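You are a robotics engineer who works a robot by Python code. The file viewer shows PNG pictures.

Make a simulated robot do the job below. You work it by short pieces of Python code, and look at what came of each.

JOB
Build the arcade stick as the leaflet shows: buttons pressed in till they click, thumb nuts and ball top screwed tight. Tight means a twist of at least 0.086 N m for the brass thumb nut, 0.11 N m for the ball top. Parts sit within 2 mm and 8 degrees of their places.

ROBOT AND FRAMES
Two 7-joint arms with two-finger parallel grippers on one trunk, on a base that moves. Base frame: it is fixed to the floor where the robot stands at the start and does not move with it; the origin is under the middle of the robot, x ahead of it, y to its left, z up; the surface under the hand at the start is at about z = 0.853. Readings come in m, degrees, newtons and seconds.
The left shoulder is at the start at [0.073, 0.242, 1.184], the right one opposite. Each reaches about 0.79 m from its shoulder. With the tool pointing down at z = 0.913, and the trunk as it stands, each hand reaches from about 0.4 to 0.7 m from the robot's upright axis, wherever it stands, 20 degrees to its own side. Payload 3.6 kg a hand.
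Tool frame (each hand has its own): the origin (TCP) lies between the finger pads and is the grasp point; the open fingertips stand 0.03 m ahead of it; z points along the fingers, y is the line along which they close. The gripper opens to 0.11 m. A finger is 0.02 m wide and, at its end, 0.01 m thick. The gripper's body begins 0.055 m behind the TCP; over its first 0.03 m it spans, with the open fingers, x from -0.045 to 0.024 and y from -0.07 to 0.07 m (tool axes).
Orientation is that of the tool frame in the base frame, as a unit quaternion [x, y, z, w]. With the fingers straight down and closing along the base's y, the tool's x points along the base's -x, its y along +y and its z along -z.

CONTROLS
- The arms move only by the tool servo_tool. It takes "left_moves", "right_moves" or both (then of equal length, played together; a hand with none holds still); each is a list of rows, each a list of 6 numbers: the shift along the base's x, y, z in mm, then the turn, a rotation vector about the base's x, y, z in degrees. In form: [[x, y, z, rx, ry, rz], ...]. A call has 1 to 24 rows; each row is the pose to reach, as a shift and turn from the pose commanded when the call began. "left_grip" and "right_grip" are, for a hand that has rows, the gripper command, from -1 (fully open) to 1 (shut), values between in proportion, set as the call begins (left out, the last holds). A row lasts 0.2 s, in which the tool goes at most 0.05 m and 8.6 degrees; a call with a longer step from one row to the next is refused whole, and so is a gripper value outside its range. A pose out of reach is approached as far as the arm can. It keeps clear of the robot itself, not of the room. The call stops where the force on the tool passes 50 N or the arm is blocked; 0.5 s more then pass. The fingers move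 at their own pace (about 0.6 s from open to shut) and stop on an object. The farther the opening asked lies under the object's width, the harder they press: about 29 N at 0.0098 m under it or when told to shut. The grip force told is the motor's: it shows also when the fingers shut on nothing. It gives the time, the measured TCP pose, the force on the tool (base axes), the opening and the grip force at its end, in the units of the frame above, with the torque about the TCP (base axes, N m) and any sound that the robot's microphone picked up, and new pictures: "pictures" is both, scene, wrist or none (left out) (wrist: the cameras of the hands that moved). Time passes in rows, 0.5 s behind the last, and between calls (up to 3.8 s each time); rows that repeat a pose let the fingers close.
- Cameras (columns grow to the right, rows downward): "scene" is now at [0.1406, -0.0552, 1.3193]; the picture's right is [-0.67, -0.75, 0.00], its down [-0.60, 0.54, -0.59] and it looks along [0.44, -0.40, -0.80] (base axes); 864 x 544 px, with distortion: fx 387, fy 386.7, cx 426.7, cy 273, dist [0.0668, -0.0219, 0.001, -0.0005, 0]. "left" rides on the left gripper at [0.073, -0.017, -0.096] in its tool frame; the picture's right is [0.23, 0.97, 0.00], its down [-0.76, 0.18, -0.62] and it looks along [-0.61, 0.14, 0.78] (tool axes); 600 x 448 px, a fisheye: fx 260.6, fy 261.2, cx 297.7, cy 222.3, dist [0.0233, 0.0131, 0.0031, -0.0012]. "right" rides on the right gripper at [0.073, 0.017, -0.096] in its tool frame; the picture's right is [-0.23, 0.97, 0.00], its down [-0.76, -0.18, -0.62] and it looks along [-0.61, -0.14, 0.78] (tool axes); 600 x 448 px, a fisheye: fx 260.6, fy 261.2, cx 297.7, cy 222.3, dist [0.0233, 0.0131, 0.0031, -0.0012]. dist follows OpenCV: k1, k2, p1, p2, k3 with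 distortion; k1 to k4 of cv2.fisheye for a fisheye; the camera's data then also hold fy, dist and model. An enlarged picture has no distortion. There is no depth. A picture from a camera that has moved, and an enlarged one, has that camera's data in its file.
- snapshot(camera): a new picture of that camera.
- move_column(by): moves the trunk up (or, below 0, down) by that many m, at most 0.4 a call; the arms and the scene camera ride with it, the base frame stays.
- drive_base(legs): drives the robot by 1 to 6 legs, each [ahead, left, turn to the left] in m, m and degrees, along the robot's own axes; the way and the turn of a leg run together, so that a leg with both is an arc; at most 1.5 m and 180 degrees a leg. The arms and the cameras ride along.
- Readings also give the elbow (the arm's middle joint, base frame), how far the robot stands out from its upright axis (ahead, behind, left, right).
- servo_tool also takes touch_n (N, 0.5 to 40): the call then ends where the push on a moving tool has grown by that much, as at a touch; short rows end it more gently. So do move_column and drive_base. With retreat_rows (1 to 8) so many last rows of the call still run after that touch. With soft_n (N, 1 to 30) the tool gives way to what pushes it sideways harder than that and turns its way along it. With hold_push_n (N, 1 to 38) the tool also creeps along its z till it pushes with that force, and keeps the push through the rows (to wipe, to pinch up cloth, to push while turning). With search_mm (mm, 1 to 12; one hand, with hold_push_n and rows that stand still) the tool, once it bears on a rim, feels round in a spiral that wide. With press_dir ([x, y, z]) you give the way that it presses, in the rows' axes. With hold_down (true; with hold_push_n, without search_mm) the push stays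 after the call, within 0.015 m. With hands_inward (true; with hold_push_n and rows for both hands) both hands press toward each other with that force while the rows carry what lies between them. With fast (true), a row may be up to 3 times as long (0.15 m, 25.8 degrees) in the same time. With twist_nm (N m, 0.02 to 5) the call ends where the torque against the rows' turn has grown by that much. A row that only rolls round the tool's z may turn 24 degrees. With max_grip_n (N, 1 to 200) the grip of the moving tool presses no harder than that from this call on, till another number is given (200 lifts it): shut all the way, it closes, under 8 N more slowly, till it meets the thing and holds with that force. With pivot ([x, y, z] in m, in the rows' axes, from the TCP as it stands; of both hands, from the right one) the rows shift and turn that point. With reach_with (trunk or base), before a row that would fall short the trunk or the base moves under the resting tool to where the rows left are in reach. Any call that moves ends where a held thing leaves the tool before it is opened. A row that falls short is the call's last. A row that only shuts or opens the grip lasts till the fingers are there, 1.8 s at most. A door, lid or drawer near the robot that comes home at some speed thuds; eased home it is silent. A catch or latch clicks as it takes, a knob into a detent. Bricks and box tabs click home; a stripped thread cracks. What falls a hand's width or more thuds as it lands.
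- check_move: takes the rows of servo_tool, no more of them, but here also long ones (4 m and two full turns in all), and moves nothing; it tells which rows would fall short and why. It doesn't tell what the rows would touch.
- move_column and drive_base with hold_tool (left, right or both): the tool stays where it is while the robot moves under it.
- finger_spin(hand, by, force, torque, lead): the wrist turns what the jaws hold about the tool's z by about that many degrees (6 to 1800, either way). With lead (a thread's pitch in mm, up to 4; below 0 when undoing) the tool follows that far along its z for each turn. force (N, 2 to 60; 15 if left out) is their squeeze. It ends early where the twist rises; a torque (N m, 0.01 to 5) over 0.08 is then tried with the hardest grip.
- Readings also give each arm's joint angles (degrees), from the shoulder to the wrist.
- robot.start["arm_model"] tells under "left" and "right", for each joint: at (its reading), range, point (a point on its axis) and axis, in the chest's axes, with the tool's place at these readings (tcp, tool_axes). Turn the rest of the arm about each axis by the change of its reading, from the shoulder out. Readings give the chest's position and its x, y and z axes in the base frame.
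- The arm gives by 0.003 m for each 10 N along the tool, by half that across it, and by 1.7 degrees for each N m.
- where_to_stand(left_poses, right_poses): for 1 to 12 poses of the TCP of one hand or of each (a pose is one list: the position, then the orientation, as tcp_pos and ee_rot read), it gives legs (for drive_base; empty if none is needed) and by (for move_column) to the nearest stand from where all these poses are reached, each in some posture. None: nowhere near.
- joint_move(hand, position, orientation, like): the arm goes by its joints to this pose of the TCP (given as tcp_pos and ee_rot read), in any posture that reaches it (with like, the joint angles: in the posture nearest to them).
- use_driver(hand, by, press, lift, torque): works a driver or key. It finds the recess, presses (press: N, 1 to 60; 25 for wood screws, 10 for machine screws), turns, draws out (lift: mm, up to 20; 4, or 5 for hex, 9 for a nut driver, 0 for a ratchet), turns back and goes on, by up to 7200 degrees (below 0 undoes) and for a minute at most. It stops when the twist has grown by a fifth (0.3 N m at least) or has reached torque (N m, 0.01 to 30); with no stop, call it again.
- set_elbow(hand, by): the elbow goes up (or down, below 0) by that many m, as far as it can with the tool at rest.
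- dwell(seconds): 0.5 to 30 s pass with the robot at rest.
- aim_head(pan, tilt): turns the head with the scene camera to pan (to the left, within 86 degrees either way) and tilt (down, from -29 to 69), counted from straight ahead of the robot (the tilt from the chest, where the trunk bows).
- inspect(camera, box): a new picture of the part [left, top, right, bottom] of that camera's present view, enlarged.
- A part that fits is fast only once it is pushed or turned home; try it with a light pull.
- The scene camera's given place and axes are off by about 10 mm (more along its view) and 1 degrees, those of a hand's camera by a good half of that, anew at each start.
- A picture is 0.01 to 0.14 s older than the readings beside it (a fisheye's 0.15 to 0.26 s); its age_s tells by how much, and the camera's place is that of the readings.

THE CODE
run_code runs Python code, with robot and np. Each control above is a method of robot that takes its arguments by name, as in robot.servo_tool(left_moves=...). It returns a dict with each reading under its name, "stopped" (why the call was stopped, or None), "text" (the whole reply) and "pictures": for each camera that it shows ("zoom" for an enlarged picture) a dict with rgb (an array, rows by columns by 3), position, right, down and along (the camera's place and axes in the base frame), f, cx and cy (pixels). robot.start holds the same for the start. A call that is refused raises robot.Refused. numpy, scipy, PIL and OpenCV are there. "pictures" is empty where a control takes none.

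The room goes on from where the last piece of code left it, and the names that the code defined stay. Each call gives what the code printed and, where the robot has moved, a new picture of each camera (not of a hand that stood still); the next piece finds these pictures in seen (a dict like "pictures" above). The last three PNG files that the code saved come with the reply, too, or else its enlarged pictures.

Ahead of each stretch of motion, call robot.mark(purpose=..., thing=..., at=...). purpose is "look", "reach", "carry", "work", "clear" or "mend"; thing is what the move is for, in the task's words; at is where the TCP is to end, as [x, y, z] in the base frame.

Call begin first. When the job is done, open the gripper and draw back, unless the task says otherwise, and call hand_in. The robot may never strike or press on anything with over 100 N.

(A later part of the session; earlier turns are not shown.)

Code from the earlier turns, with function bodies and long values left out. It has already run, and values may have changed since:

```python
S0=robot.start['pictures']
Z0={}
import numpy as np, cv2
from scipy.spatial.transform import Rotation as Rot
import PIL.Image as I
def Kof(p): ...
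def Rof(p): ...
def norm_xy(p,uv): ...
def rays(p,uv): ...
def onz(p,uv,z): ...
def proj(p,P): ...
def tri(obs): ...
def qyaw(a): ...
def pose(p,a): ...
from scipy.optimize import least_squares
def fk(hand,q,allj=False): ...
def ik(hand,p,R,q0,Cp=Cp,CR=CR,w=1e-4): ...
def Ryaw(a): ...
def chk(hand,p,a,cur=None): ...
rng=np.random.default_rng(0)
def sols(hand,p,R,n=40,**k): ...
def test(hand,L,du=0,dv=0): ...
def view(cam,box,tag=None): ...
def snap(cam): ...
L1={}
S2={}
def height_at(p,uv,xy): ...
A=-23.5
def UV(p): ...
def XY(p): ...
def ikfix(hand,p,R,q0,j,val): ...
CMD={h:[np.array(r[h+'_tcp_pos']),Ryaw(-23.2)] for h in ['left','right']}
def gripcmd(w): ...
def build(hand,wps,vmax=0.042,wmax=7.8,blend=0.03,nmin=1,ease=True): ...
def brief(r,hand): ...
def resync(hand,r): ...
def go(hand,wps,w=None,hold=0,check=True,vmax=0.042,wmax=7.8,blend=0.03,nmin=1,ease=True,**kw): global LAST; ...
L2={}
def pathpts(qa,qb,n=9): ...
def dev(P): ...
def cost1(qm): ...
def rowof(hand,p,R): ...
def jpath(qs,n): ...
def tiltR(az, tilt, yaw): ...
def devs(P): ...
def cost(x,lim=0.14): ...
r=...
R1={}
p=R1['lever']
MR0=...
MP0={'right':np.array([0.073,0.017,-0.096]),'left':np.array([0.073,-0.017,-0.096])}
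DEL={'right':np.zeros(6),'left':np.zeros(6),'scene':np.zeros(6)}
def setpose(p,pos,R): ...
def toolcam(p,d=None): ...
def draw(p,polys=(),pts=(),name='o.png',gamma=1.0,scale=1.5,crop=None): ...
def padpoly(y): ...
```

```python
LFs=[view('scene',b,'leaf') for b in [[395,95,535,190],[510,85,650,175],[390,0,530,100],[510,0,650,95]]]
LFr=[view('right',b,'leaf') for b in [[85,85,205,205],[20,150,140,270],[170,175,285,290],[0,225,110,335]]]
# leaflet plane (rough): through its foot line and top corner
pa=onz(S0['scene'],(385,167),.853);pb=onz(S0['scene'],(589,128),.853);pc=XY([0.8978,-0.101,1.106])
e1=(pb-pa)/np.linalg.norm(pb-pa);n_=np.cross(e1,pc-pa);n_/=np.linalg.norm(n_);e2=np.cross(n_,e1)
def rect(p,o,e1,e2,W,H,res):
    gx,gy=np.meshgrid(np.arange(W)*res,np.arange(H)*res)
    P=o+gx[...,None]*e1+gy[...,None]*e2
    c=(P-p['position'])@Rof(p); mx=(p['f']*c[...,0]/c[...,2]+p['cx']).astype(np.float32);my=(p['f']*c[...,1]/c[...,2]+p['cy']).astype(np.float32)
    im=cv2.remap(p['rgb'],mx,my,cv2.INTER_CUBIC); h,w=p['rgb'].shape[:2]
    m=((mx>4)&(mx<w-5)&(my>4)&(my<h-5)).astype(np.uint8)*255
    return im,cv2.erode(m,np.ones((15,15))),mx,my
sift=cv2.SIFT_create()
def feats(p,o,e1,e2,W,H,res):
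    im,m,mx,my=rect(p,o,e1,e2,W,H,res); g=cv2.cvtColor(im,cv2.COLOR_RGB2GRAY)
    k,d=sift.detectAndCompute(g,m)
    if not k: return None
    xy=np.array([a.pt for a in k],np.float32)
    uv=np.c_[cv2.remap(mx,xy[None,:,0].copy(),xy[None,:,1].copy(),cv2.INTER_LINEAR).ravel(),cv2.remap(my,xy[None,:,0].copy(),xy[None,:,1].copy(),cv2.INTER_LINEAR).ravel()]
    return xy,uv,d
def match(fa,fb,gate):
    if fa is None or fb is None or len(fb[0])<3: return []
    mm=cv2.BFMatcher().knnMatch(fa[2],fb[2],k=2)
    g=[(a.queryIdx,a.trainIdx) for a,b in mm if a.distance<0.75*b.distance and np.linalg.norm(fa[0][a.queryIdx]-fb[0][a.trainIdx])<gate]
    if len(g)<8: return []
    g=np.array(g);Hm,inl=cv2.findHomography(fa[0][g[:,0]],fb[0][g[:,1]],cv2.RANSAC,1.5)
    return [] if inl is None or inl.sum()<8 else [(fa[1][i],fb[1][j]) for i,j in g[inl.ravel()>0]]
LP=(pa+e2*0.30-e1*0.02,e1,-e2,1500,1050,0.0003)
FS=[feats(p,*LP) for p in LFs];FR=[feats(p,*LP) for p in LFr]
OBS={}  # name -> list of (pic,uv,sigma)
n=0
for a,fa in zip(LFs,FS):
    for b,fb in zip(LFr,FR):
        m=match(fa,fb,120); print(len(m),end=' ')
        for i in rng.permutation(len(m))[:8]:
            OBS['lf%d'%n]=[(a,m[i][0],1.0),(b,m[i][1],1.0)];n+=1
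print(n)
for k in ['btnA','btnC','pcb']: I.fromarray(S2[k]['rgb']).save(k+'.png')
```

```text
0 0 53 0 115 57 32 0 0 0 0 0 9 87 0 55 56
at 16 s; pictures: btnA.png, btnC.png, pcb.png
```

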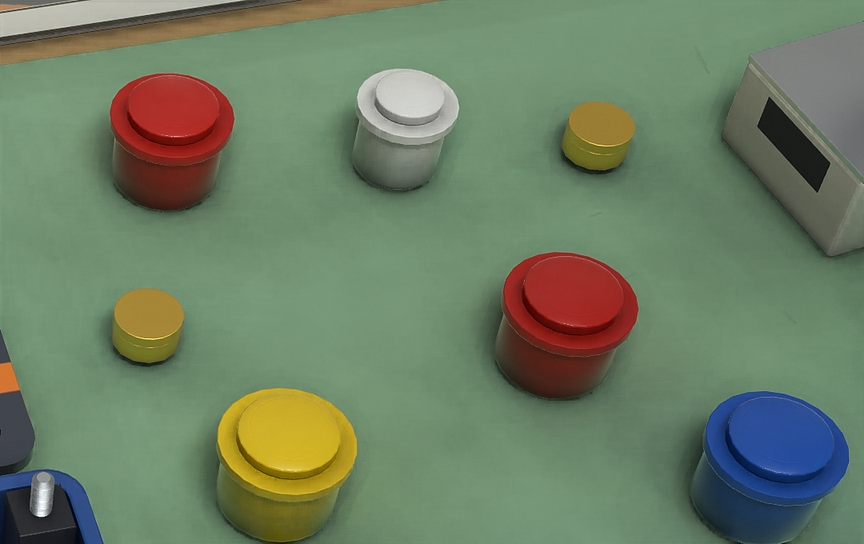

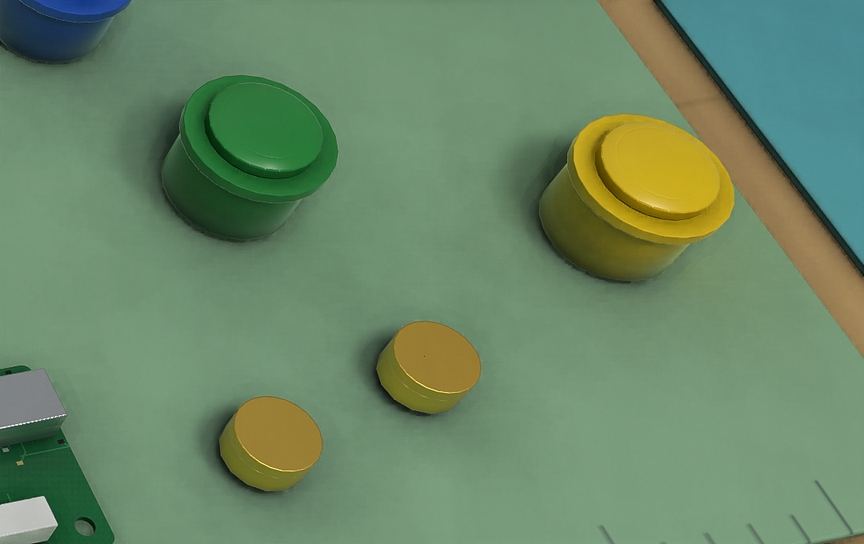

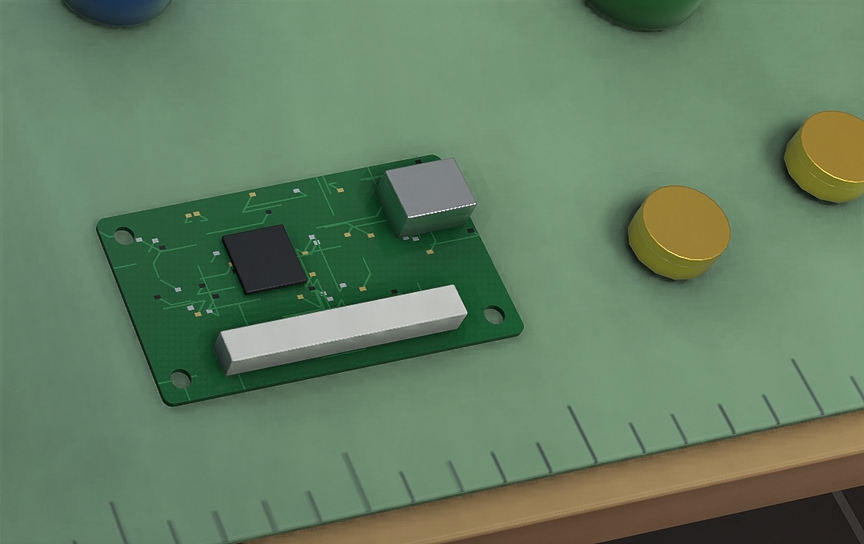

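```python
L2['f']=view('left',[205,130,385,260])
I.fromarray(L2['case']['rgb']).save('a.png');I.fromarray(L2['panel']['rgb']).save('b.png');draw(toolcam(L2['f']),[padpoly(-.025),padpoly(.025)],name='c.png',gamma=0.6)
```

```text
at 16 s; pictures: a.png, b.png, c.png
```

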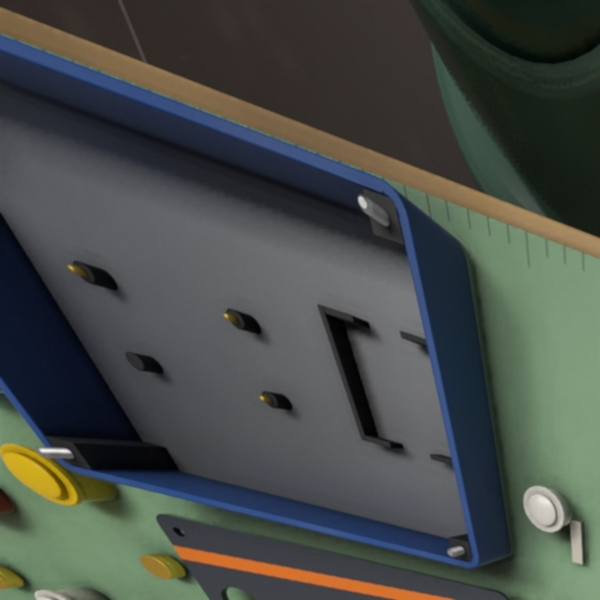

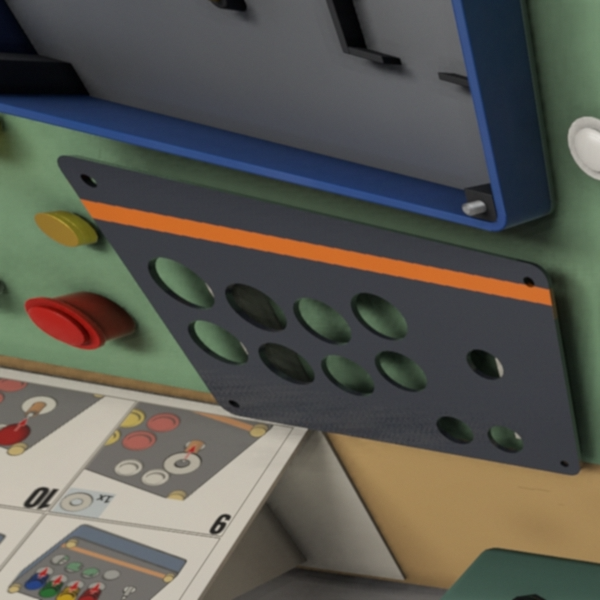

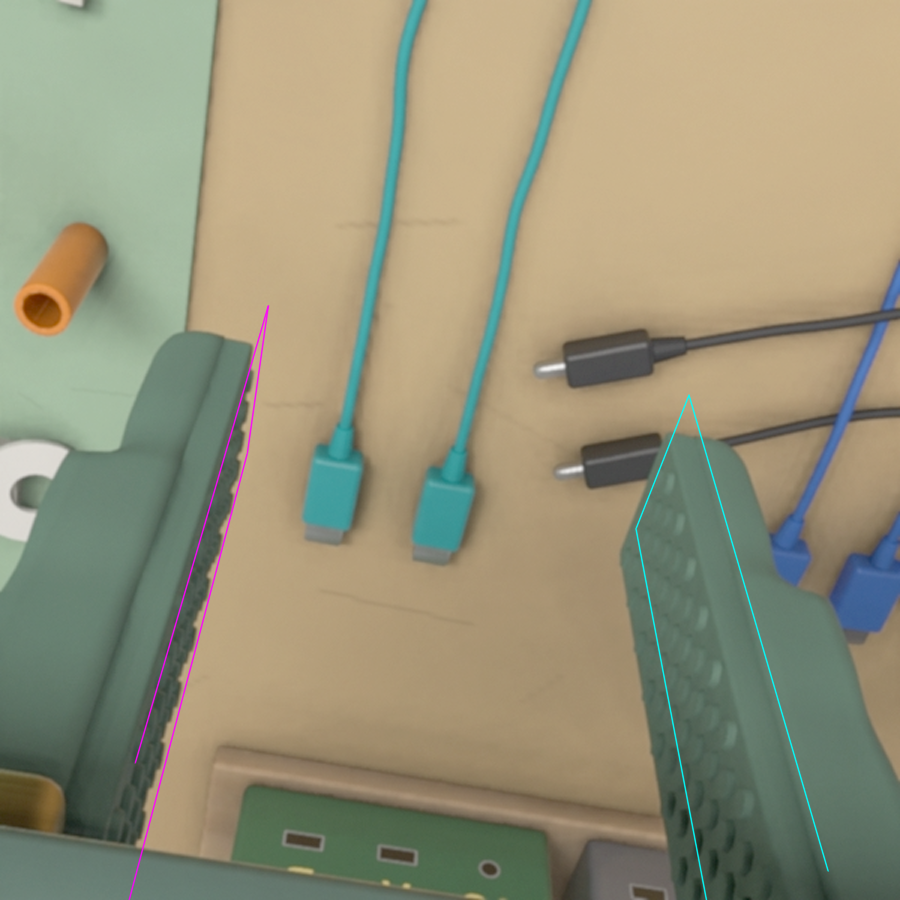

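```python
I.fromarray(S2['panelL']['rgb']).save('a.png');I.fromarray(S2['panelR']['rgb']).save('b.png');I.fromarray(L1['panelR']['rgb']).save('c.png')
```

```text
at 16 s; pictures: a.png, b.png, c.png
```

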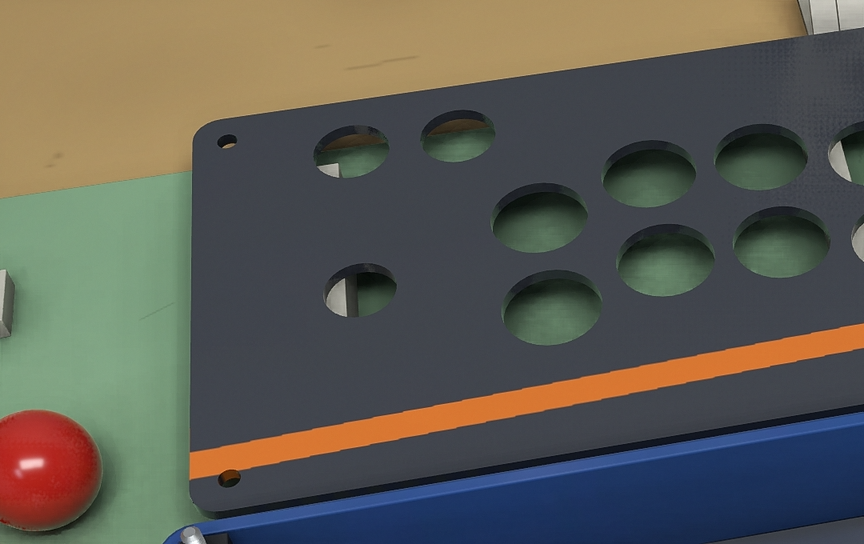

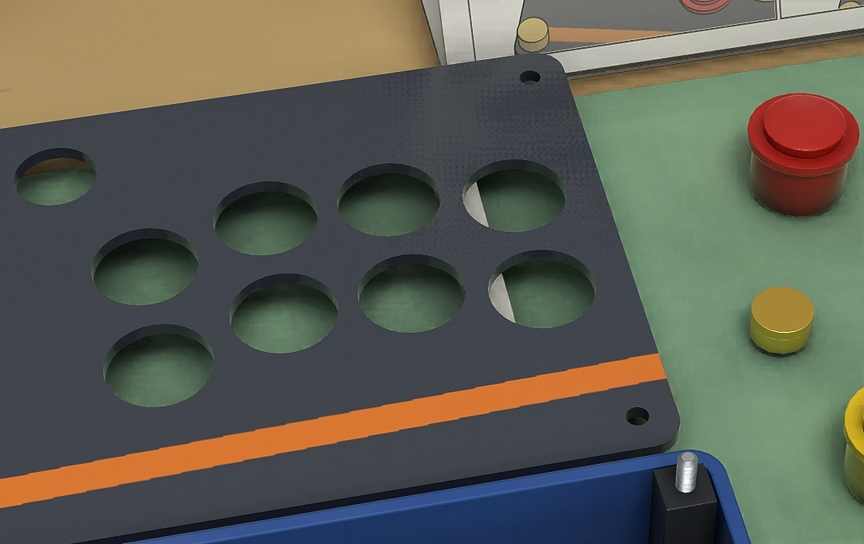

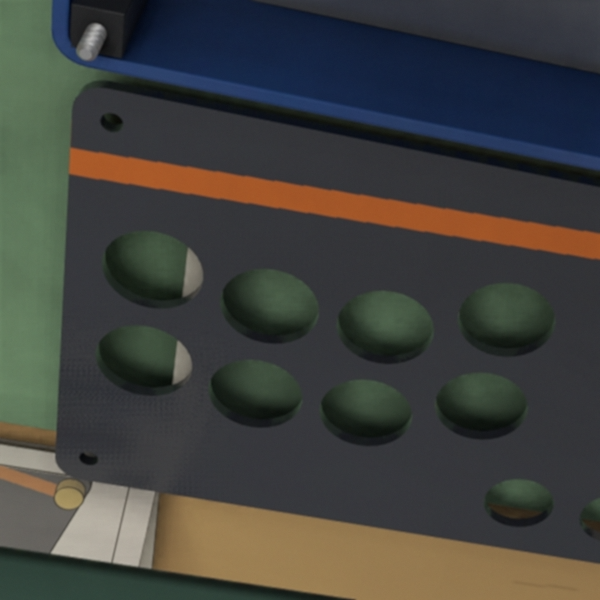

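```python
for p in Z0.values(): p['cam']='scene'
def ob(name,*a,s=1.5): OBS.setdefault(name,[]).extend([(a[i],np.array(a[i+1],float),s) for i in range(0,len(a),2)])
ob('studFL',S2['caseL'],(238,427),L1['caseL'],(456,222),L2['case'],(362,202),Z0['d'],(167,438))
ob('studBL',S2['caseL'],(241,48),L1['caseL'],(283,567),L2['case'],(452,552),L2['panel'],(468,208),Z0['d'],(133,146))
ob('studFR',S2['caseR'],(591,382),L1['caseR'],(147,130),Z0['d'],(735,271))
ob('studBR',S2['caseR'],(475,36),L1['caseR'],(124,568),L2['case'],(42,453),S2['panelR'],(688,458),Z0['d'],(620,25))
ob('pinFL',S2['caseR'],(249,350),L1['caseR'],(462,356),L2['case'],(226,316),Z0['d'],(465,283))
ob('pinBL',S2['caseR'],(233,264),L1['caseR'],(440,448),L2['case'],(262,398),Z0['d'],(445,219))
ob('pinFR',S2['caseR'],(450,311),L1['caseR'],(256,305),L2['case'],(71,266),Z0['d'],(620,238))
ob('phFL',S2['panelL'],(229,478),L2['panel'],(529,281));ob('phBL',S2['panelL'],(227,141),L2['panel'],(564,463))
ob('phFR',S2['panelR'],(637,416),L1['panelR'],(111,121),L2['panel'],(89,180));ob('phBR',S2['panelR'],(530,77),L1['panelR'],(89,457),L2['panel'],(234,404))
ob('nut1',S2['btnA'],(149,313),S2['panelR'],(783,309),R1['btn'],(327,399));ob('nut2',S2['btnA'],(602,125),R1['lever'],(268,494),R1['btn'],(51,150))
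ob('nut3',S2['btnC'],(279,433),R1['near'],(317,510),R1['pcb'],(345,60),Z0['f'],(487,321));ob('nut4',S2['btnC'],(437,357),R1['near'],(288,409),Z0['f'],(585,264))
ob('pcbFR',S2['pcb'],(494,315),R1['pcb'],(348,205),L1['pcb'],(192,213),Z0['f'],(368,395))
ob('pcbFL',S2['pcb'],(181,379),R1['pcb'],(342,432),L1['pcb'],(463,286),Z0['f'],(166,456))
ob('pcbBL',S2['pcb'],(123,236),R1['pcb'],(202,478),L1['pcb'],(468,415),Z0['f'],(119,369))
ob('levBL',S2['lever'],(246,207),R1['lever'],(204,425),Z0['e'],(499,161));ob('levFL',S2['lever'],(360,329),R1['lever'],(362,322),Z0['e'],(577,228))
ob('levFR',S2['lever'],(526,279),R1['lever'],(240,149),Z0['e'],(679,190));ob('levTip',S2['lever'],(455,82),R1['lever'],(204,398),Z0['e'],(622,63))
us=lambda uv,s=1.5:(np.array(uv)+0.5)/s-0.5
# finger observations: (pic,uv,side,x sign,opening)
FING=[(R1['fL'],(358,167),-1,1,.11),(R1['fL'],(450,329),-1,-1,.11),(R1['fR'],(102,192),1,1,.11),(R1['fR'],(107,365),1,-1,.11),
      (L2['f'],us((252,345)),-1,1,.0498),(L2['f'],us((671,433)),1,1,.0498),(L2['f'],us((621,552)),1,-1,.0498)]
def gkey(p): return (p['cam'],)+tuple(np.round(p['position'],4))+tuple(np.round(p['along'],3))
EPS={}
def cal(p,D=None,E=None,noise=True):
    d=(D or DEL)[p['cam']]; R=Rof(p); e=(EPS if E is None else E).get(gkey(p)) if noise else None
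    pos=np.array(p['position'])+R@d[:3]; R2=R@Rot.from_rotvec(d[3:]).as_matrix()
    if e is not None: pos=pos+e[:3]; R2=Rot.from_rotvec(e[3:]).as_matrix()@R2
    return setpose(p,pos,R2)
def pin(pos,R,p,P):
    c=(P-pos)@R; return np.stack([p['f']*c[...,0]/c[...,2]+p['cx'],p['f']*c[...,1]/c[...,2]+p['cy']],-1)
from scipy.sparse import lil_matrix
PTS={};FP=np.array([0.0005,0.01])
def BA(extra=None,sp=0.0007,sr=0.0017,verbose=True):
    global FP
    names=[k for k,v in OBS.items() if len(v)>=2]; cams=['scene','left','right']
    G=sorted({gkey(o[0]) for k in names for o in OBS[k]}); gi={g:i for i,g in enumerate(G)}
    rep={}
    for k in names:
        for o in OBS[k]: rep[gkey(o[0])]=o[0]
    P0=np.array([PTS[k] if k in PTS else tri([(cal(o[0]),o[1]) for o in OBS[k]]) for k in names])
    oi=np.array([i for i,k in enumerate(names) for o in OBS[k]]);og=np.array([gi[gkey(o[0])] for k in names for o in OBS[k]])
    ouv=np.array([o[1] for k in names for o in OBS[k]]);osg=np.array([o[2] for k in names for o in OBS[k]])
    oK=np.array([[o[0]['f'],o[0]['cx'],o[0]['cy']] for k in names for o in OBS[k]])
    gp=np.array([rep[g]['position'] for g in G]);gR=np.array([Rof(rep[g]) for g in G]);gc=np.array([cams.index(g[0]) for g in G])
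    x0=np.r_[np.concatenate([DEL[c] for c in cams]),FP,np.concatenate([EPS.get(g,np.zeros(6)) for g in G]),P0.ravel()]
    nG=len(G)
    def un(x): return x[:18].reshape(3,6),x[18:20],x[20:20+6*nG].reshape(nG,6),x[20+6*nG:].reshape(-1,3)
    def f(x,parts=False):
        D,fp,E,P=un(x)
        pos=gp+np.einsum('gij,gj->gi',gR,D[gc,:3])+E[:,:3]
        R=Rot.from_rotvec(E[:,3:]).as_matrix()@gR@Rot.from_rotvec(D[gc,3:]).as_matrix()
        c=np.einsum('oi,oij->oj',P[oi]-pos[og],R[og]); uv=oK[:,:1]*c[:,:2]/c[:,2:]+oK[:,1:]
        r1=(uv-ouv)/osg[:,None]; r1=r1/np.sqrt(1+(r1**2).sum(1,keepdims=True)/16)**0.5
        r2=[]
        for p,u,sy,sx,w in FING:
            h=p['cam'];d=D[cams.index(h)]
            r2.append((pin(MP0[h]+MR0[h]@d[:3],MR0[h]@Rot.from_rotvec(d[3:]).as_matrix(),p,np.array([sx*fp[1],sy*(w/2+fp[0]),.03]))-u)/(2.0 if sx>0 else 4.0))
        r3=[(D/[[.01]*3+[.017]*3,[.006]*3+[.01]*3,[.006]*3+[.01]*3]).ravel(),(E/([sp]*3+[sr]*3)).ravel(),(fp-[0.0005,0.01])/0.0005]
        if extra: r3.append(np.ravel(extra(dict(zip(names,P)),D)))
        if parts: return uv-ouv,np.array(r2)
        return np.concatenate([r1.ravel(),np.ravel(r2)]+r3)
    o=least_squares(f,x0,x_scale=1e-3,max_nfev=25)
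    D,FP,E,P=un(o.x)
    for i,c in enumerate(cams): DEL[c]=D[i]
    for g in G: EPS[g]=E[gi[g]]
    PTS.update(dict(zip(names,P)))
    r1,r2=f(o.x,True); cov=np.sqrt(np.diag(np.linalg.inv(o.jac.T@o.jac)))
    if verbose:
        print('rms px',np.sqrt((r1**2).mean()),'fing',np.round(r2.ravel(),1),'FP',FP)
        for i,c in enumerate(cams): print(c,np.round(D[i,:3]*1000,2),np.round(np.degrees(D[i,3:]),2),'+-',np.round(cov[6*i:6*i+3]*1000,2),np.round(np.degrees(cov[6*i+3:6*i+6]),2))
        for g in G: print('  ',g[0],np.array(g[1:4]),np.round(EPS[g][:3]*1000,2),np.round(np.degrees(EPS[g][3:]),2))
        bad=np.where(np.abs(r1).max(1)>4)[0]; print('bad',[(names[oi[b]],G[og[b]][0],np.round(r1[b])) for b in bad])
def extra(P,D):
    r_=[(P[a][2]-P[b][2])/0.0002 for a,b in [('studFL','studFR'),('studBL','studBR'),('studFL','studBL'),('nut1','nut2'),('nut1','nut3'),('nut1','nut4'),('phFL','phFR'),('phFL','phBL'),('phBR','phFR'),('levBL','levFL'),('levFR','levFL'),('pcbFR','pcbFL'),('pcbFL','pcbBL'),('pinFL','pinFR'),('pinFL','pinBL')]]
    return r_
BA(extra)
for k,v in PTS.items():
    if not k.startswith('lf'): print(k,v,UV(v))
```

```text
rms px 0.39014798239598847 fing [ 0.2  1.5  0.1 -1.5 -0.3 -1.6  0.3  1.5  0.3 -0.1 -0.2  0.3  0.1  0.5] FP [0.0007 0.0095]
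scene [-1.36 -0.16 15.13] [-0.05 -0.25  0.28] +- [1.74 1.61 1.91] [0.16 0.15 0.11]
left [ 1.25 -2.26 -4.02] [ 0.46  0.26 -0.24] +- [0.42 0.58 1.96] [0.17 0.13 0.12]
right [ 7.01 -1.41 -5.3 ] [-0.76 -0.1   0.67] +- [0.63 0.47 1.11] [0.17 0.21 0.11]
   left [ 0.2634 -0.1699  1.2226] [-0.61 -0.05 -0.  ] [ 0.    0.03 -0.04]
   left [0.507  0.0901 1.1764] [-0.06  0.04 -0.25] [-0.    0.01  0.06]
   right [ 0.3201 -0.6491  1.1347] [0.61 0.02 0.31] [ 0.04 -0.02 -0.12]
   scene [ 0.1406 -0.0552  1.3193] [-0.07  0.15  0.4 ] [-0.02 -0.02 -0.  ]
   scene [ 0.1721 -0.0928  1.32  ] [ 0.01  0.01 -0.02] [ 0.02 -0.01 -0.01]
   scene [ 0.1724 -0.0927  1.3193] [ 0.18 -0.17 -0.41] [0.02 0.02 0.01]
   scene [ 0.1727 -0.0927  1.3195] [-0.06 -0.   -0.03] [-0.02  0.01  0.  ]
bad []
studFL [ 0.3799 -0.0564  0.9111] [0.3709 0.0997 0.9111]
studBL [ 0.5065 -0.1114  0.911 ] [0.5089 0.0998 0.911 ]
studFR [ 0.2928 -0.257   0.911 ] [ 0.371  -0.1189  0.911 ]
studBR [ 0.4193 -0.3116  0.911 ] [ 0.5088 -0.1185  0.911 ]
pinFL [ 0.3801 -0.1864  0.8719] [ 0.4229 -0.0194  0.8719]
pinBL [ 0.4114 -0.1997  0.8719] [ 0.4569 -0.0191  0.8719]
pinFR [ 0.3519 -0.2505  0.8719] [ 0.4226 -0.0894  0.8719]
phFL [ 0.5476 -0.1292  0.8751] [0.5537 0.0999 0.8751]
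phBL [ 0.6736 -0.1841  0.8751] [0.6912 0.0998 0.8751]
phFR [ 0.4602 -0.329   0.8751] [ 0.5532 -0.1182  0.8751]
phBR [ 0.5863 -0.3837  0.8751] [ 0.6907 -0.118   0.8751]
nut1 [ 0.4753 -0.3929  0.8633] [ 0.5925 -0.1708  0.8633]
nut2 [ 0.4574 -0.5383  0.8633] [ 0.6341 -0.3113  0.8633]
nut3 [ 0.2391 -0.4267  0.8632] [ 0.3894 -0.2959  0.8632]
nut4 [ 0.2314 -0.4691  0.8632] [ 0.3992 -0.3379  0.8632]
pcbFR [ 0.2498 -0.3834  0.8531] [ 0.382  -0.252   0.8531]
pcbFL [ 0.2776 -0.3195  0.8531] [ 0.382  -0.1823  0.8531]
pcbBL [ 0.3087 -0.3327  0.8531] [ 0.4158 -0.1821  0.8531]
levBL [ 0.4418 -0.5724  0.8814] [ 0.6334 -0.3488  0.8814]
levFL [ 0.3927 -0.5604  0.8814] [ 0.5836 -0.3573  0.8814]
levFR [ 0.3799 -0.6098  0.8815] [ 0.5915 -0.4078  0.8815]
levTip [ 0.4111 -0.5914  0.9331] [ 0.6128 -0.3784  0.9331]
at 16 s; pictures: none, as the robot has not moved
```

```python
lev=np.array([0.4109,-0.5911,0.896])
robot.mark(purpose='reach',thing='lever unit',at=lev.tolist())
r=go('right',[(lev+[0,0,0.065],75.9),(lev,75.9)],w=0.068,vmax=0.035)
R2={}
R2['a']=view('right',[205,105,375,275])
P=[PTS[k] for k in ['levBL','levFL','levFR']];P=np.array(P+[P[0]+P[2]-P[1],P[0]])
draw(cal(R2['a']),[P,[PTS['levTip'],PTS['levTip']-[0,0,0.052]]],name='a.png',gamma=0.8)
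```

```text
t 17.5 stop: None | tcp [ 0.4104 -0.5901  0.9117] cmd [ 0.4109 -0.5911  0.896 ] F [-5.3, 0.9, 30.9] M [-0.47, -0.93, -0.03] open 0.0673 gf 0.0 q [64.3, 41.5, -43.6, 70.0, 100.0, -121.7, -41.9]
    ["right joints allow a turn about the tool's z of: [220.0, -130.0]"]
at 17 s; pictures: scene, right, a.png
```

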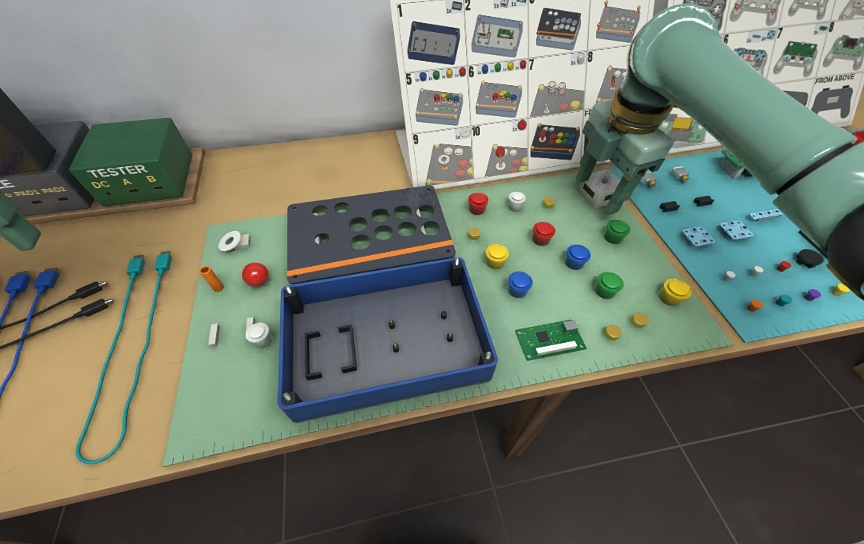

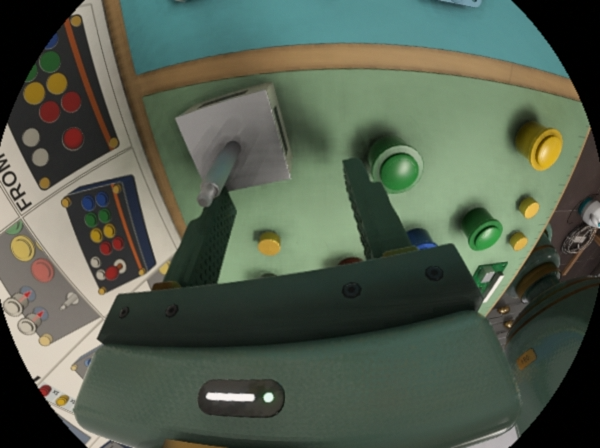

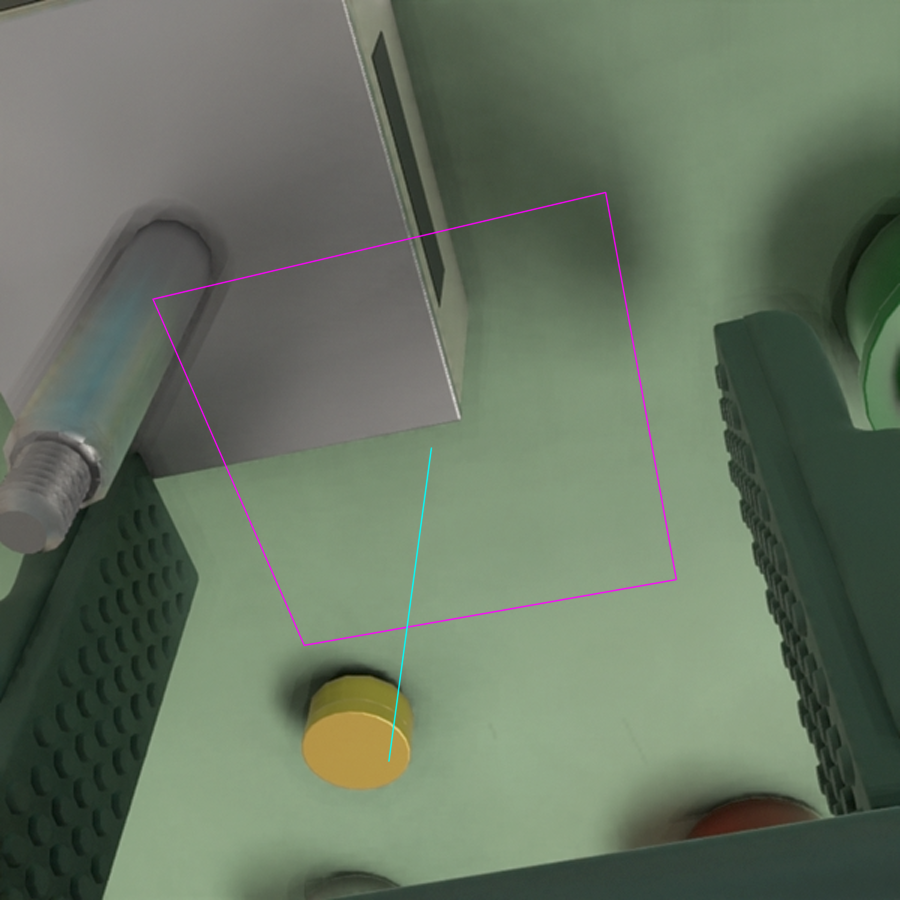

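```python
print(r['text'])
p=R2['a']; c=cal(p)
print('nut2 pred',proj(c,PTS['nut2']),'seen',us((356,750)))
print(onz(c,us((356,750)),0.8633),PTS['nut2'])
R2['b']=view('right',[150,60,320,230]); S3=view('scene',[535,140,679,230])
I.fromarray(R2['b']['rgb']).save('a.png');I.fromarray(S3['rgb']).save('b.png')
print(S3['position'],S3['along'],S2['lever']['position'],S2['lever']['along'])
print(onz(c,[us((460,418)),us((155,478))],0.8814))
```

```text
time_s: 17.5
left_tcp_pos: [0.5764, 0.0798, 1.0796]
left_ee_rot: [0.205, 0.979, -0.001, 0.0]
left_contact_force: [0.8, -0.2, 0.0]
left_moment: [-0.03, 0.0, 0.0]
left_opening: 0.0498
left_gripper_force: 0.2
left_joint angles: [114.2, 58.5, -94.7, 106.2, 140.5, -118.4, 87.5]
left_elbow: [0.4576, 0.3408, 1.2328]
right_tcp_pos: [0.4104, -0.5901, 0.9117]
right_ee_rot: [-0.614, 0.789, -0.016, 0.009]
right_contact_force: [-5.3, 0.9, 30.9]
right_moment: [-0.47, -0.93, -0.03]
right_opening: 0.0673
right_gripper_force: 0.0
right_joint angles: [64.3, 41.5, -43.6, 70.0, 100.0, -121.7, -41.9]
right_elbow: [0.124, -0.5252, 1.0628]
right joints allow a turn about the tool's z of: [220.0, -130.0]
trunk travel left (down, up): [-0.3, 0.463]
robot x, y, heading: [0.0303, -0.0128, -23.1]
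stands out: [0.633, 0.325, 0.562, 0.507]
chest position: [0.0787, -0.0317, 1.1876]
chest axes: [[0.9092, -0.3903, -0.1447], [0.3942, 0.919, -0.0016], [0.1336, -0.0556, 0.9895]]
head pan, tilt: [-12.0, 53.1]
nut2 pred [236.9285 497.8185] seen [237.1667 499.8333]
[ 0.4577 -0.5377  0.8633] [ 0.4574 -0.5383  0.8633]
[ 0.1693 -0.0893  1.3207] [ 0.492  -0.3488 -0.7977] [ 0.1721 -0.0928  1.32  ] [ 0.4903 -0.3465 -0.7997]
[[ 0.406  -0.5934  0.8814]
 [ 0.4433 -0.603   0.8814]]
at 17 s; pictures: a.png, b.png
```

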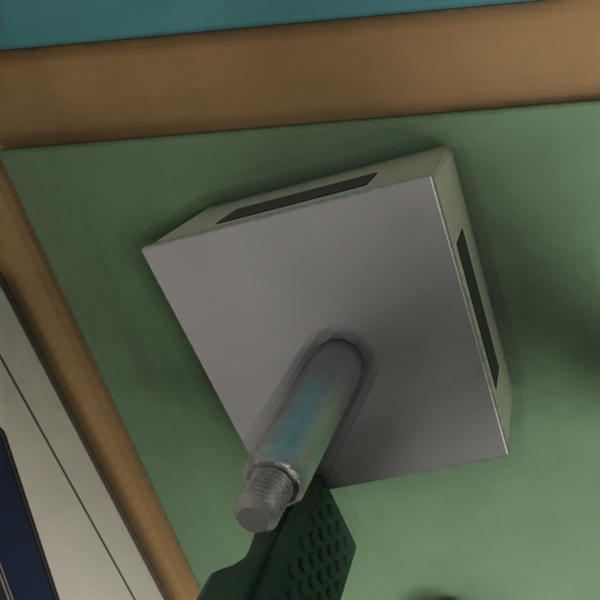

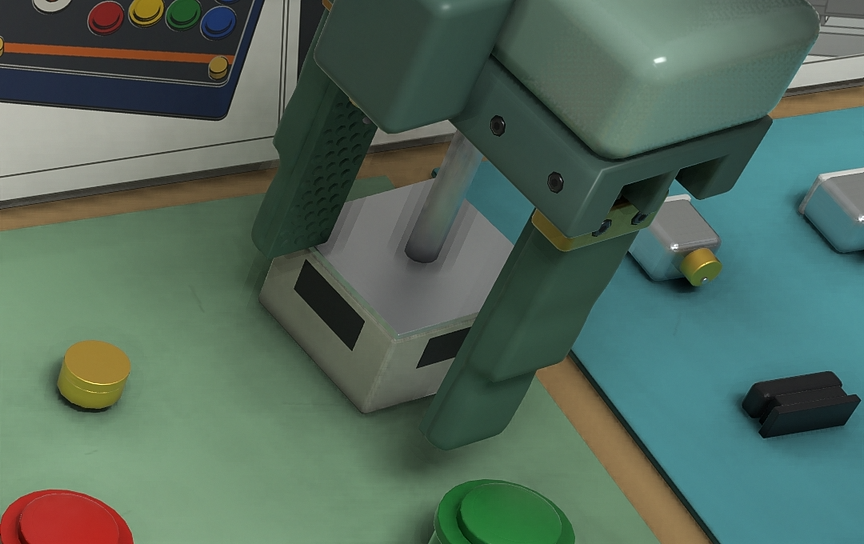

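```python
c=cal(R2['b']); Q=onz(c,[(142,249),(432,176),(507,455)],0.8814); print(Q)
cen=(Q[0]+Q[2])/2; a1=np.degrees(np.arctan2(*(Q[0]-Q[1])[1::-1])); a2=np.degrees(np.arctan2(*(Q[2]-Q[1])[1::-1])); print(cen,a1,a2,np.linalg.norm(Q[0]-Q[1]),np.linalg.norm(Q[2]-Q[1]))
print('tip',tri([(c,(257,513))]*1+[(cal(R2['a']),us((25,527)))]) if 0 else onz(c,(257,513),0.933))
ly=(a1+90+a2)/2
lev=np.array([cen[0],cen[1],0.896])
robot.mark(purpose='mend',thing='lever unit',at=lev.tolist())
p0=CMD['right'][0]
r=go('right',[(np.r_[p0[:2],0.924],75.9),(np.r_[lev[:2],0.924],ly)],vmax=0.02,blend=0.006)
R3=view('right',[205,105,375,275])
P=np.array(list(Q)+[Q[0]+Q[2]-Q[1],Q[0]])
draw(cal(R3),[P],name='a.png',gamma=0.8)
```

```text
[[ 0.4422 -0.656   0.8814]
 [ 0.3926 -0.6424  0.8814]
 [ 0.4063 -0.5932  0.8814]]
[ 0.4243 -0.6246  0.8814] -15.264061842346143 74.40652647460865 0.05149675901414635 0.05110615015720667
tip [ 0.4223 -0.6252  0.933 ]
t 18.9 stop: None | tcp [ 0.4257 -0.6234  0.9244] cmd [ 0.4243 -0.6246  0.924 ] F [-0.8, 1.2, -0.3] M [0.01, 0.02, 0.01] open 0.0677 gf 0.0 q [71.4, 37.2, -43.9, 55.5, 99.1, -124.2, -47.8]
    ["right joints allow a turn about the tool's z of: [220.0, -120.0]"]
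at 19 s; pictures: scene, right, a.png
```

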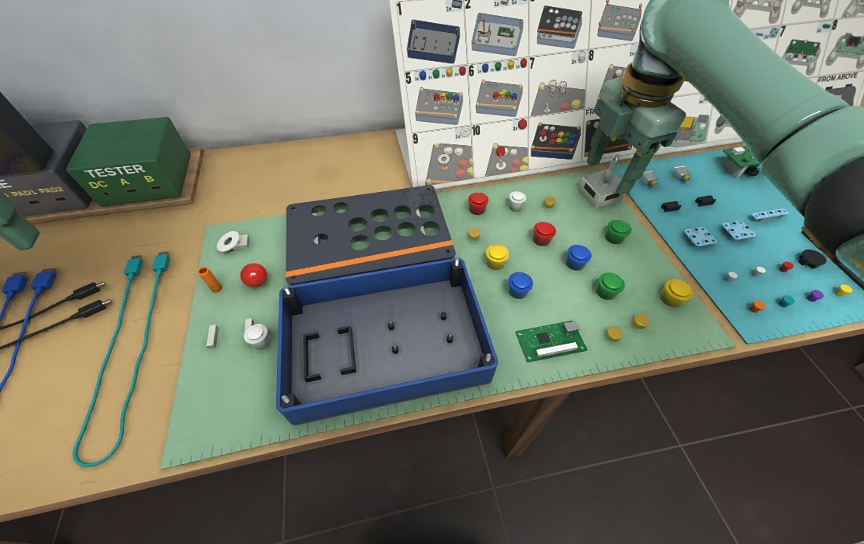

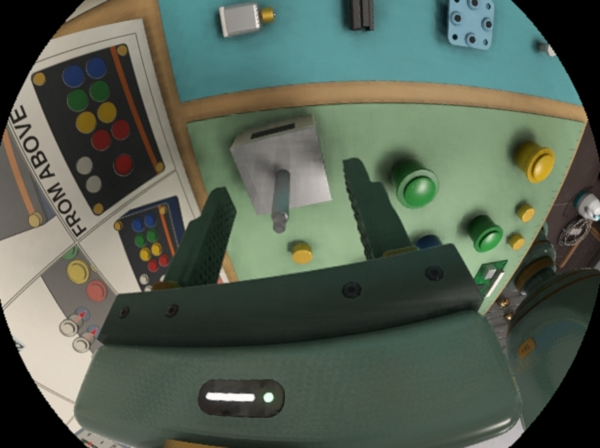

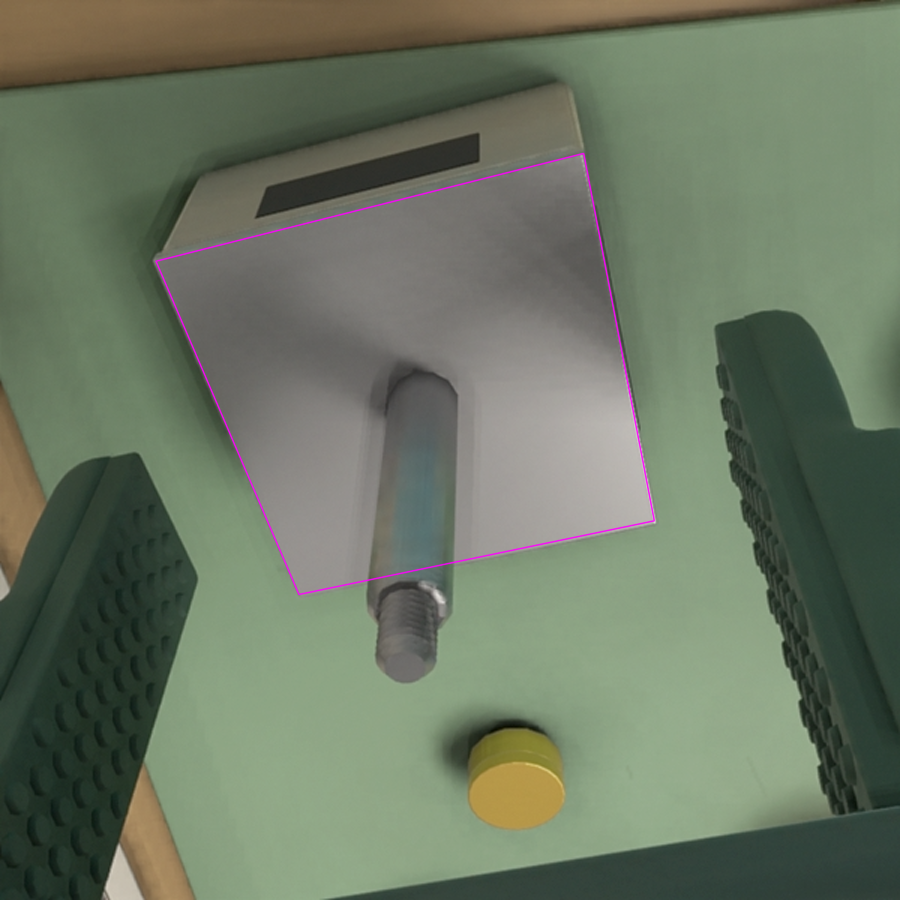

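```python
def toolpose(p):
    h=p['cam']; R=Rof(p)@MR0[h].T; return np.array(p['position'])-R@MP0[h],R
print(toolpose(R3)[0],CMD['right'][0],toolpose(R2['a'])[0],toolpose(R1['lever'])[0])
FING+= [(R3,us((136,453)),-1,1,.0677),(R3,us((198,577)),-1,-1,.0677),(R3,us((714,326)),1,1,.0677)]
ob('nut2',R3,us((516,795)));ob('nut2',R2['a'],us((356,750)))
ob('lev2BR',R3,us((155,261)),R2['b'],(142,249));ob('lev2FR',R3,us((584,154)),R2['b'],(432,176));ob('lev2FL',R3,us((656,523)),R2['b'],(507,455))
ob('brBL',S2['caseL'],(302,209),Z0['d'],(195,275),L1['caseL'],(282,413))
ob('brBR',S2['caseL'],(467,180),Z0['d'],(330,240),L1['caseL'],(141,381),L2['case'],(359,438))
ob('brFR',S2['caseL'],(484,328),Z0['d'],(357,351),L2['case'],(317,304))
ob('brFL',S2['caseL'],(305,363),Z0['d'],(213,394))
BA(extra)
for k in ['brBL','brBR','brFR','brFL','lev2BR','lev2FR','lev2FL','pcbFR','studFL','pinFL']: print(k,UV(PTS[k]))
```

```text
[ 0.4233 -0.6226  0.9239] [ 0.4243 -0.6246  0.924 ] [ 0.4105 -0.5889  0.9104] [ 0.3762 -0.5995  1.0387]
rms px 0.39845460659153853 fing [ 0.2  1.5  0.1 -1.5 -0.1 -1.5  0.4  1.6  0.2 -0.1 -0.2  0.3  0.2  0.5  0.4  0.1 -0.  -0.2 -0.5 -0.5] FP [0.0008 0.0095]
scene [-1.28 -0.22 14.73] [-0.05 -0.25  0.26] +- [1.66 1.54 1.68] [0.15 0.15 0.1 ]
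left [ 1.17 -2.18 -4.68] [ 0.46  0.29 -0.24] +- [0.42 0.55 1.7 ] [0.17 0.13 0.11]
right [ 6.95 -1.37 -5.6 ] [-0.75 -0.07  0.66] +- [0.58 0.46 0.99] [0.16 0.2  0.1 ]
   left [ 0.2634 -0.1699  1.2226] [-0.59 -0.09  0.01] [ 0.    0.03 -0.05]
   left [0.507  0.0901 1.1764] [-0.07  0.05 -0.26] [-0.01  0.02  0.06]
   right [ 0.3201 -0.6491  1.1347] [0.67 0.17 0.44] [ 0.06 -0.03 -0.12]
   right [ 0.3727 -0.6541  1.006 ] [-0.02 -0.   -0.05] [-0.    0.01 -0.  ]
   right [ 0.3882 -0.6884  1.0202] [-0.04 -0.1  -0.08] [-0.01  0.    0.  ]
   scene [ 0.1406 -0.0552  1.3193] [-0.08  0.13  0.32] [-0.03 -0.01  0.01]
   scene [ 0.1721 -0.0928  1.32  ] [0.   0.01 0.03] [ 0.02 -0.02 -0.02]
   scene [ 0.1724 -0.0927  1.3193] [ 0.17 -0.16 -0.37] [0.02 0.02 0.01]
   scene [ 0.1727 -0.0927  1.3195] [-0.04  0.   -0.04] [-0.01  0.   -0.  ]
bad []
brBL [0.4638 0.0898 0.8707]
brBR [0.4633 0.0311 0.8709]
brFR [0.4058 0.0308 0.8699]
brFL [0.4044 0.0895 0.8726]
lev2BR [ 0.6673 -0.4253  0.8811]
lev2FR [ 0.6161 -0.4329  0.8817]
lev2FL [ 0.609  -0.383   0.8831]
pcbFR [ 0.3818 -0.252   0.8536]
studFL [0.3706 0.0997 0.9115]
pinFL [ 0.4226 -0.0194  0.8723]
at 19 s; pictures: none, as the robot has not moved
```

```python
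lev=CMD['right'][0]+[0.001,-0.002,0]; lev[2]=0.897
robot.mark(purpose='reach',thing='lever unit',at=lev.tolist())
r=go('right',[(lev,None)],touch_n=5,vmax=0.02)
if not r['stopped']:
    r=go('right',[(lev,None)],w=0.0,hold=1)
    G1=view('right',[205,105,375,275])
    I.fromarray(G1['rgb']).save('a.png')
```

```text
t 20.4 stop: None | tcp [ 0.4248 -0.6262  0.8975] cmd [ 0.4253 -0.6266  0.897 ] F [0.8, -0.1, -0.2] M [0.01, 0.02, 0.03] open 0.0677 gf 0.1 q [69.4, 36.1, -43.7, 52.7, 94.8, -118.9, -52.5]
    ["right joints allow a turn about the tool's z of: [220.0, -120.0]"]
t 21.2 stop: None | tcp [ 0.4256 -0.6257  0.8967] cmd [ 0.4253 -0.6266  0.897 ] F [-1.6, 1.2, 2.1] M [0.01, -0.04, 0.02] open 0.0516 gf 29.0 q [69.5, 36.0, -43.7, 52.5, 94.5, -118.7, -52.6]
    ['left_mean force: [-0.08, -0.3, -0.09]', 'right_mean force: [0.09, 0.26, 0.78]', "right joints allow a turn about the tool's z of: [220.0, -120.0]"]
at 21 s; pictures: scene, right, a.png
```

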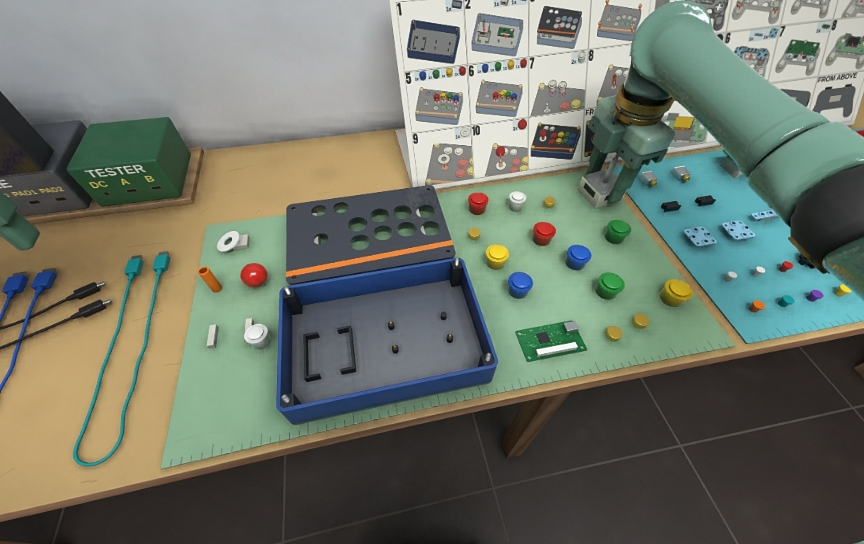

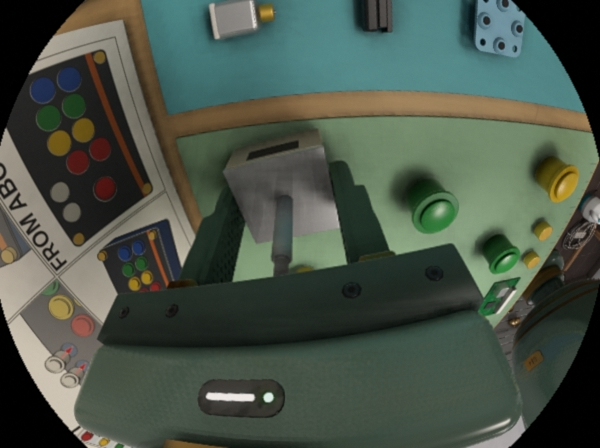

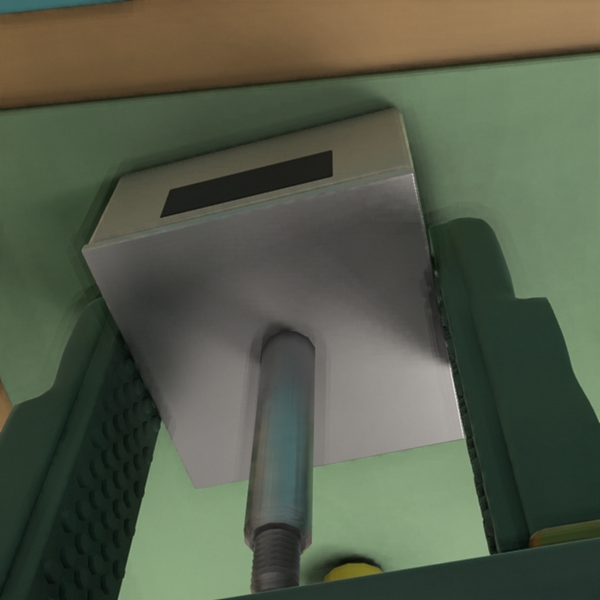

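```python
tc=toolcam(G1); uv=[(82,248),(414,173),(465,438),(194,489)]
for z in [0.015,0.016,0.017]:
    Q=onz(tc,uv,z); print(z,Q.mean(0),[round(np.linalg.norm(Q[i]-Q[(i+1)%4])*1000,1) for i in range(4)],np.degrees(np.arctan2(*(Q[1]-Q[2]+Q[0]-Q[3])[1::-1])))
print(toolpose(G1)[0])
br=XY([0.4343,0.0603,0.965])
robot.mark(purpose='carry',thing='lever unit',at=XY([0.4343,0.0603,0.903]).tolist())
p0=CMD['right'][0]
r=go('right',[(np.r_[p0[:2],0.985],None),(br+[0,0,0.02]+XY([0,-0.04,0]),A+90),(br,A+90)],blend=0.05)
R4={}
R4['br']=view('right',[205,95,375,265]);R4['pins']=view('right',[190,10,370,150])
S4=view('scene',[260,275,420,430])
B=[PTS[k] for k in ['brBL','brBR','brFR','brFL','brBL']]
draw(cal(R4['br']),[B],name='a.png',gamma=0.7);draw(cal(S4),[B],name='b.png',gamma=0.8,scale=1.2)
draw(cal(R4['pins']),[[PTS[k],PTS[k]-[0,0,.012]] for k in ['pinFL','pinBL','pinFR']],name='c.png',gamma=0.7)
```

```text
0.015 [0.0001 0.0002 0.015 ] [np.float64(51.1), np.float64(51.7), np.float64(52.1), np.float64(52.3)] 0.2189305026728007
0.016 [-0.0005  0.      0.016 ] [np.float64(51.6), np.float64(52.1), np.float64(52.5), np.float64(52.8)] 0.21893050267279787
0.017 [-0.0012 -0.0002  0.017 ] [np.float64(52.0), np.float64(52.6), np.float64(53.0), np.float64(53.2)] 0.21893050267279887
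[ 0.4245 -0.626   0.8969]
t 25.4 stop: None | tcp [ 0.4232 -0.1164  0.9639] cmd [ 0.4223 -0.1179  0.965 ] F [-0.3, 0.4, -1.3] M [0.03, 0.03, 0.0] open 0.0516 gf 28.5 q [83.5, 2.4, -79.8, 96.2, 119.9, -125.7, 45.4]
    ["right joints allow a turn about the tool's z of: [180.0, -240.0]"]
at 25 s; pictures: scene, right, a.png, b.png, c.png
```

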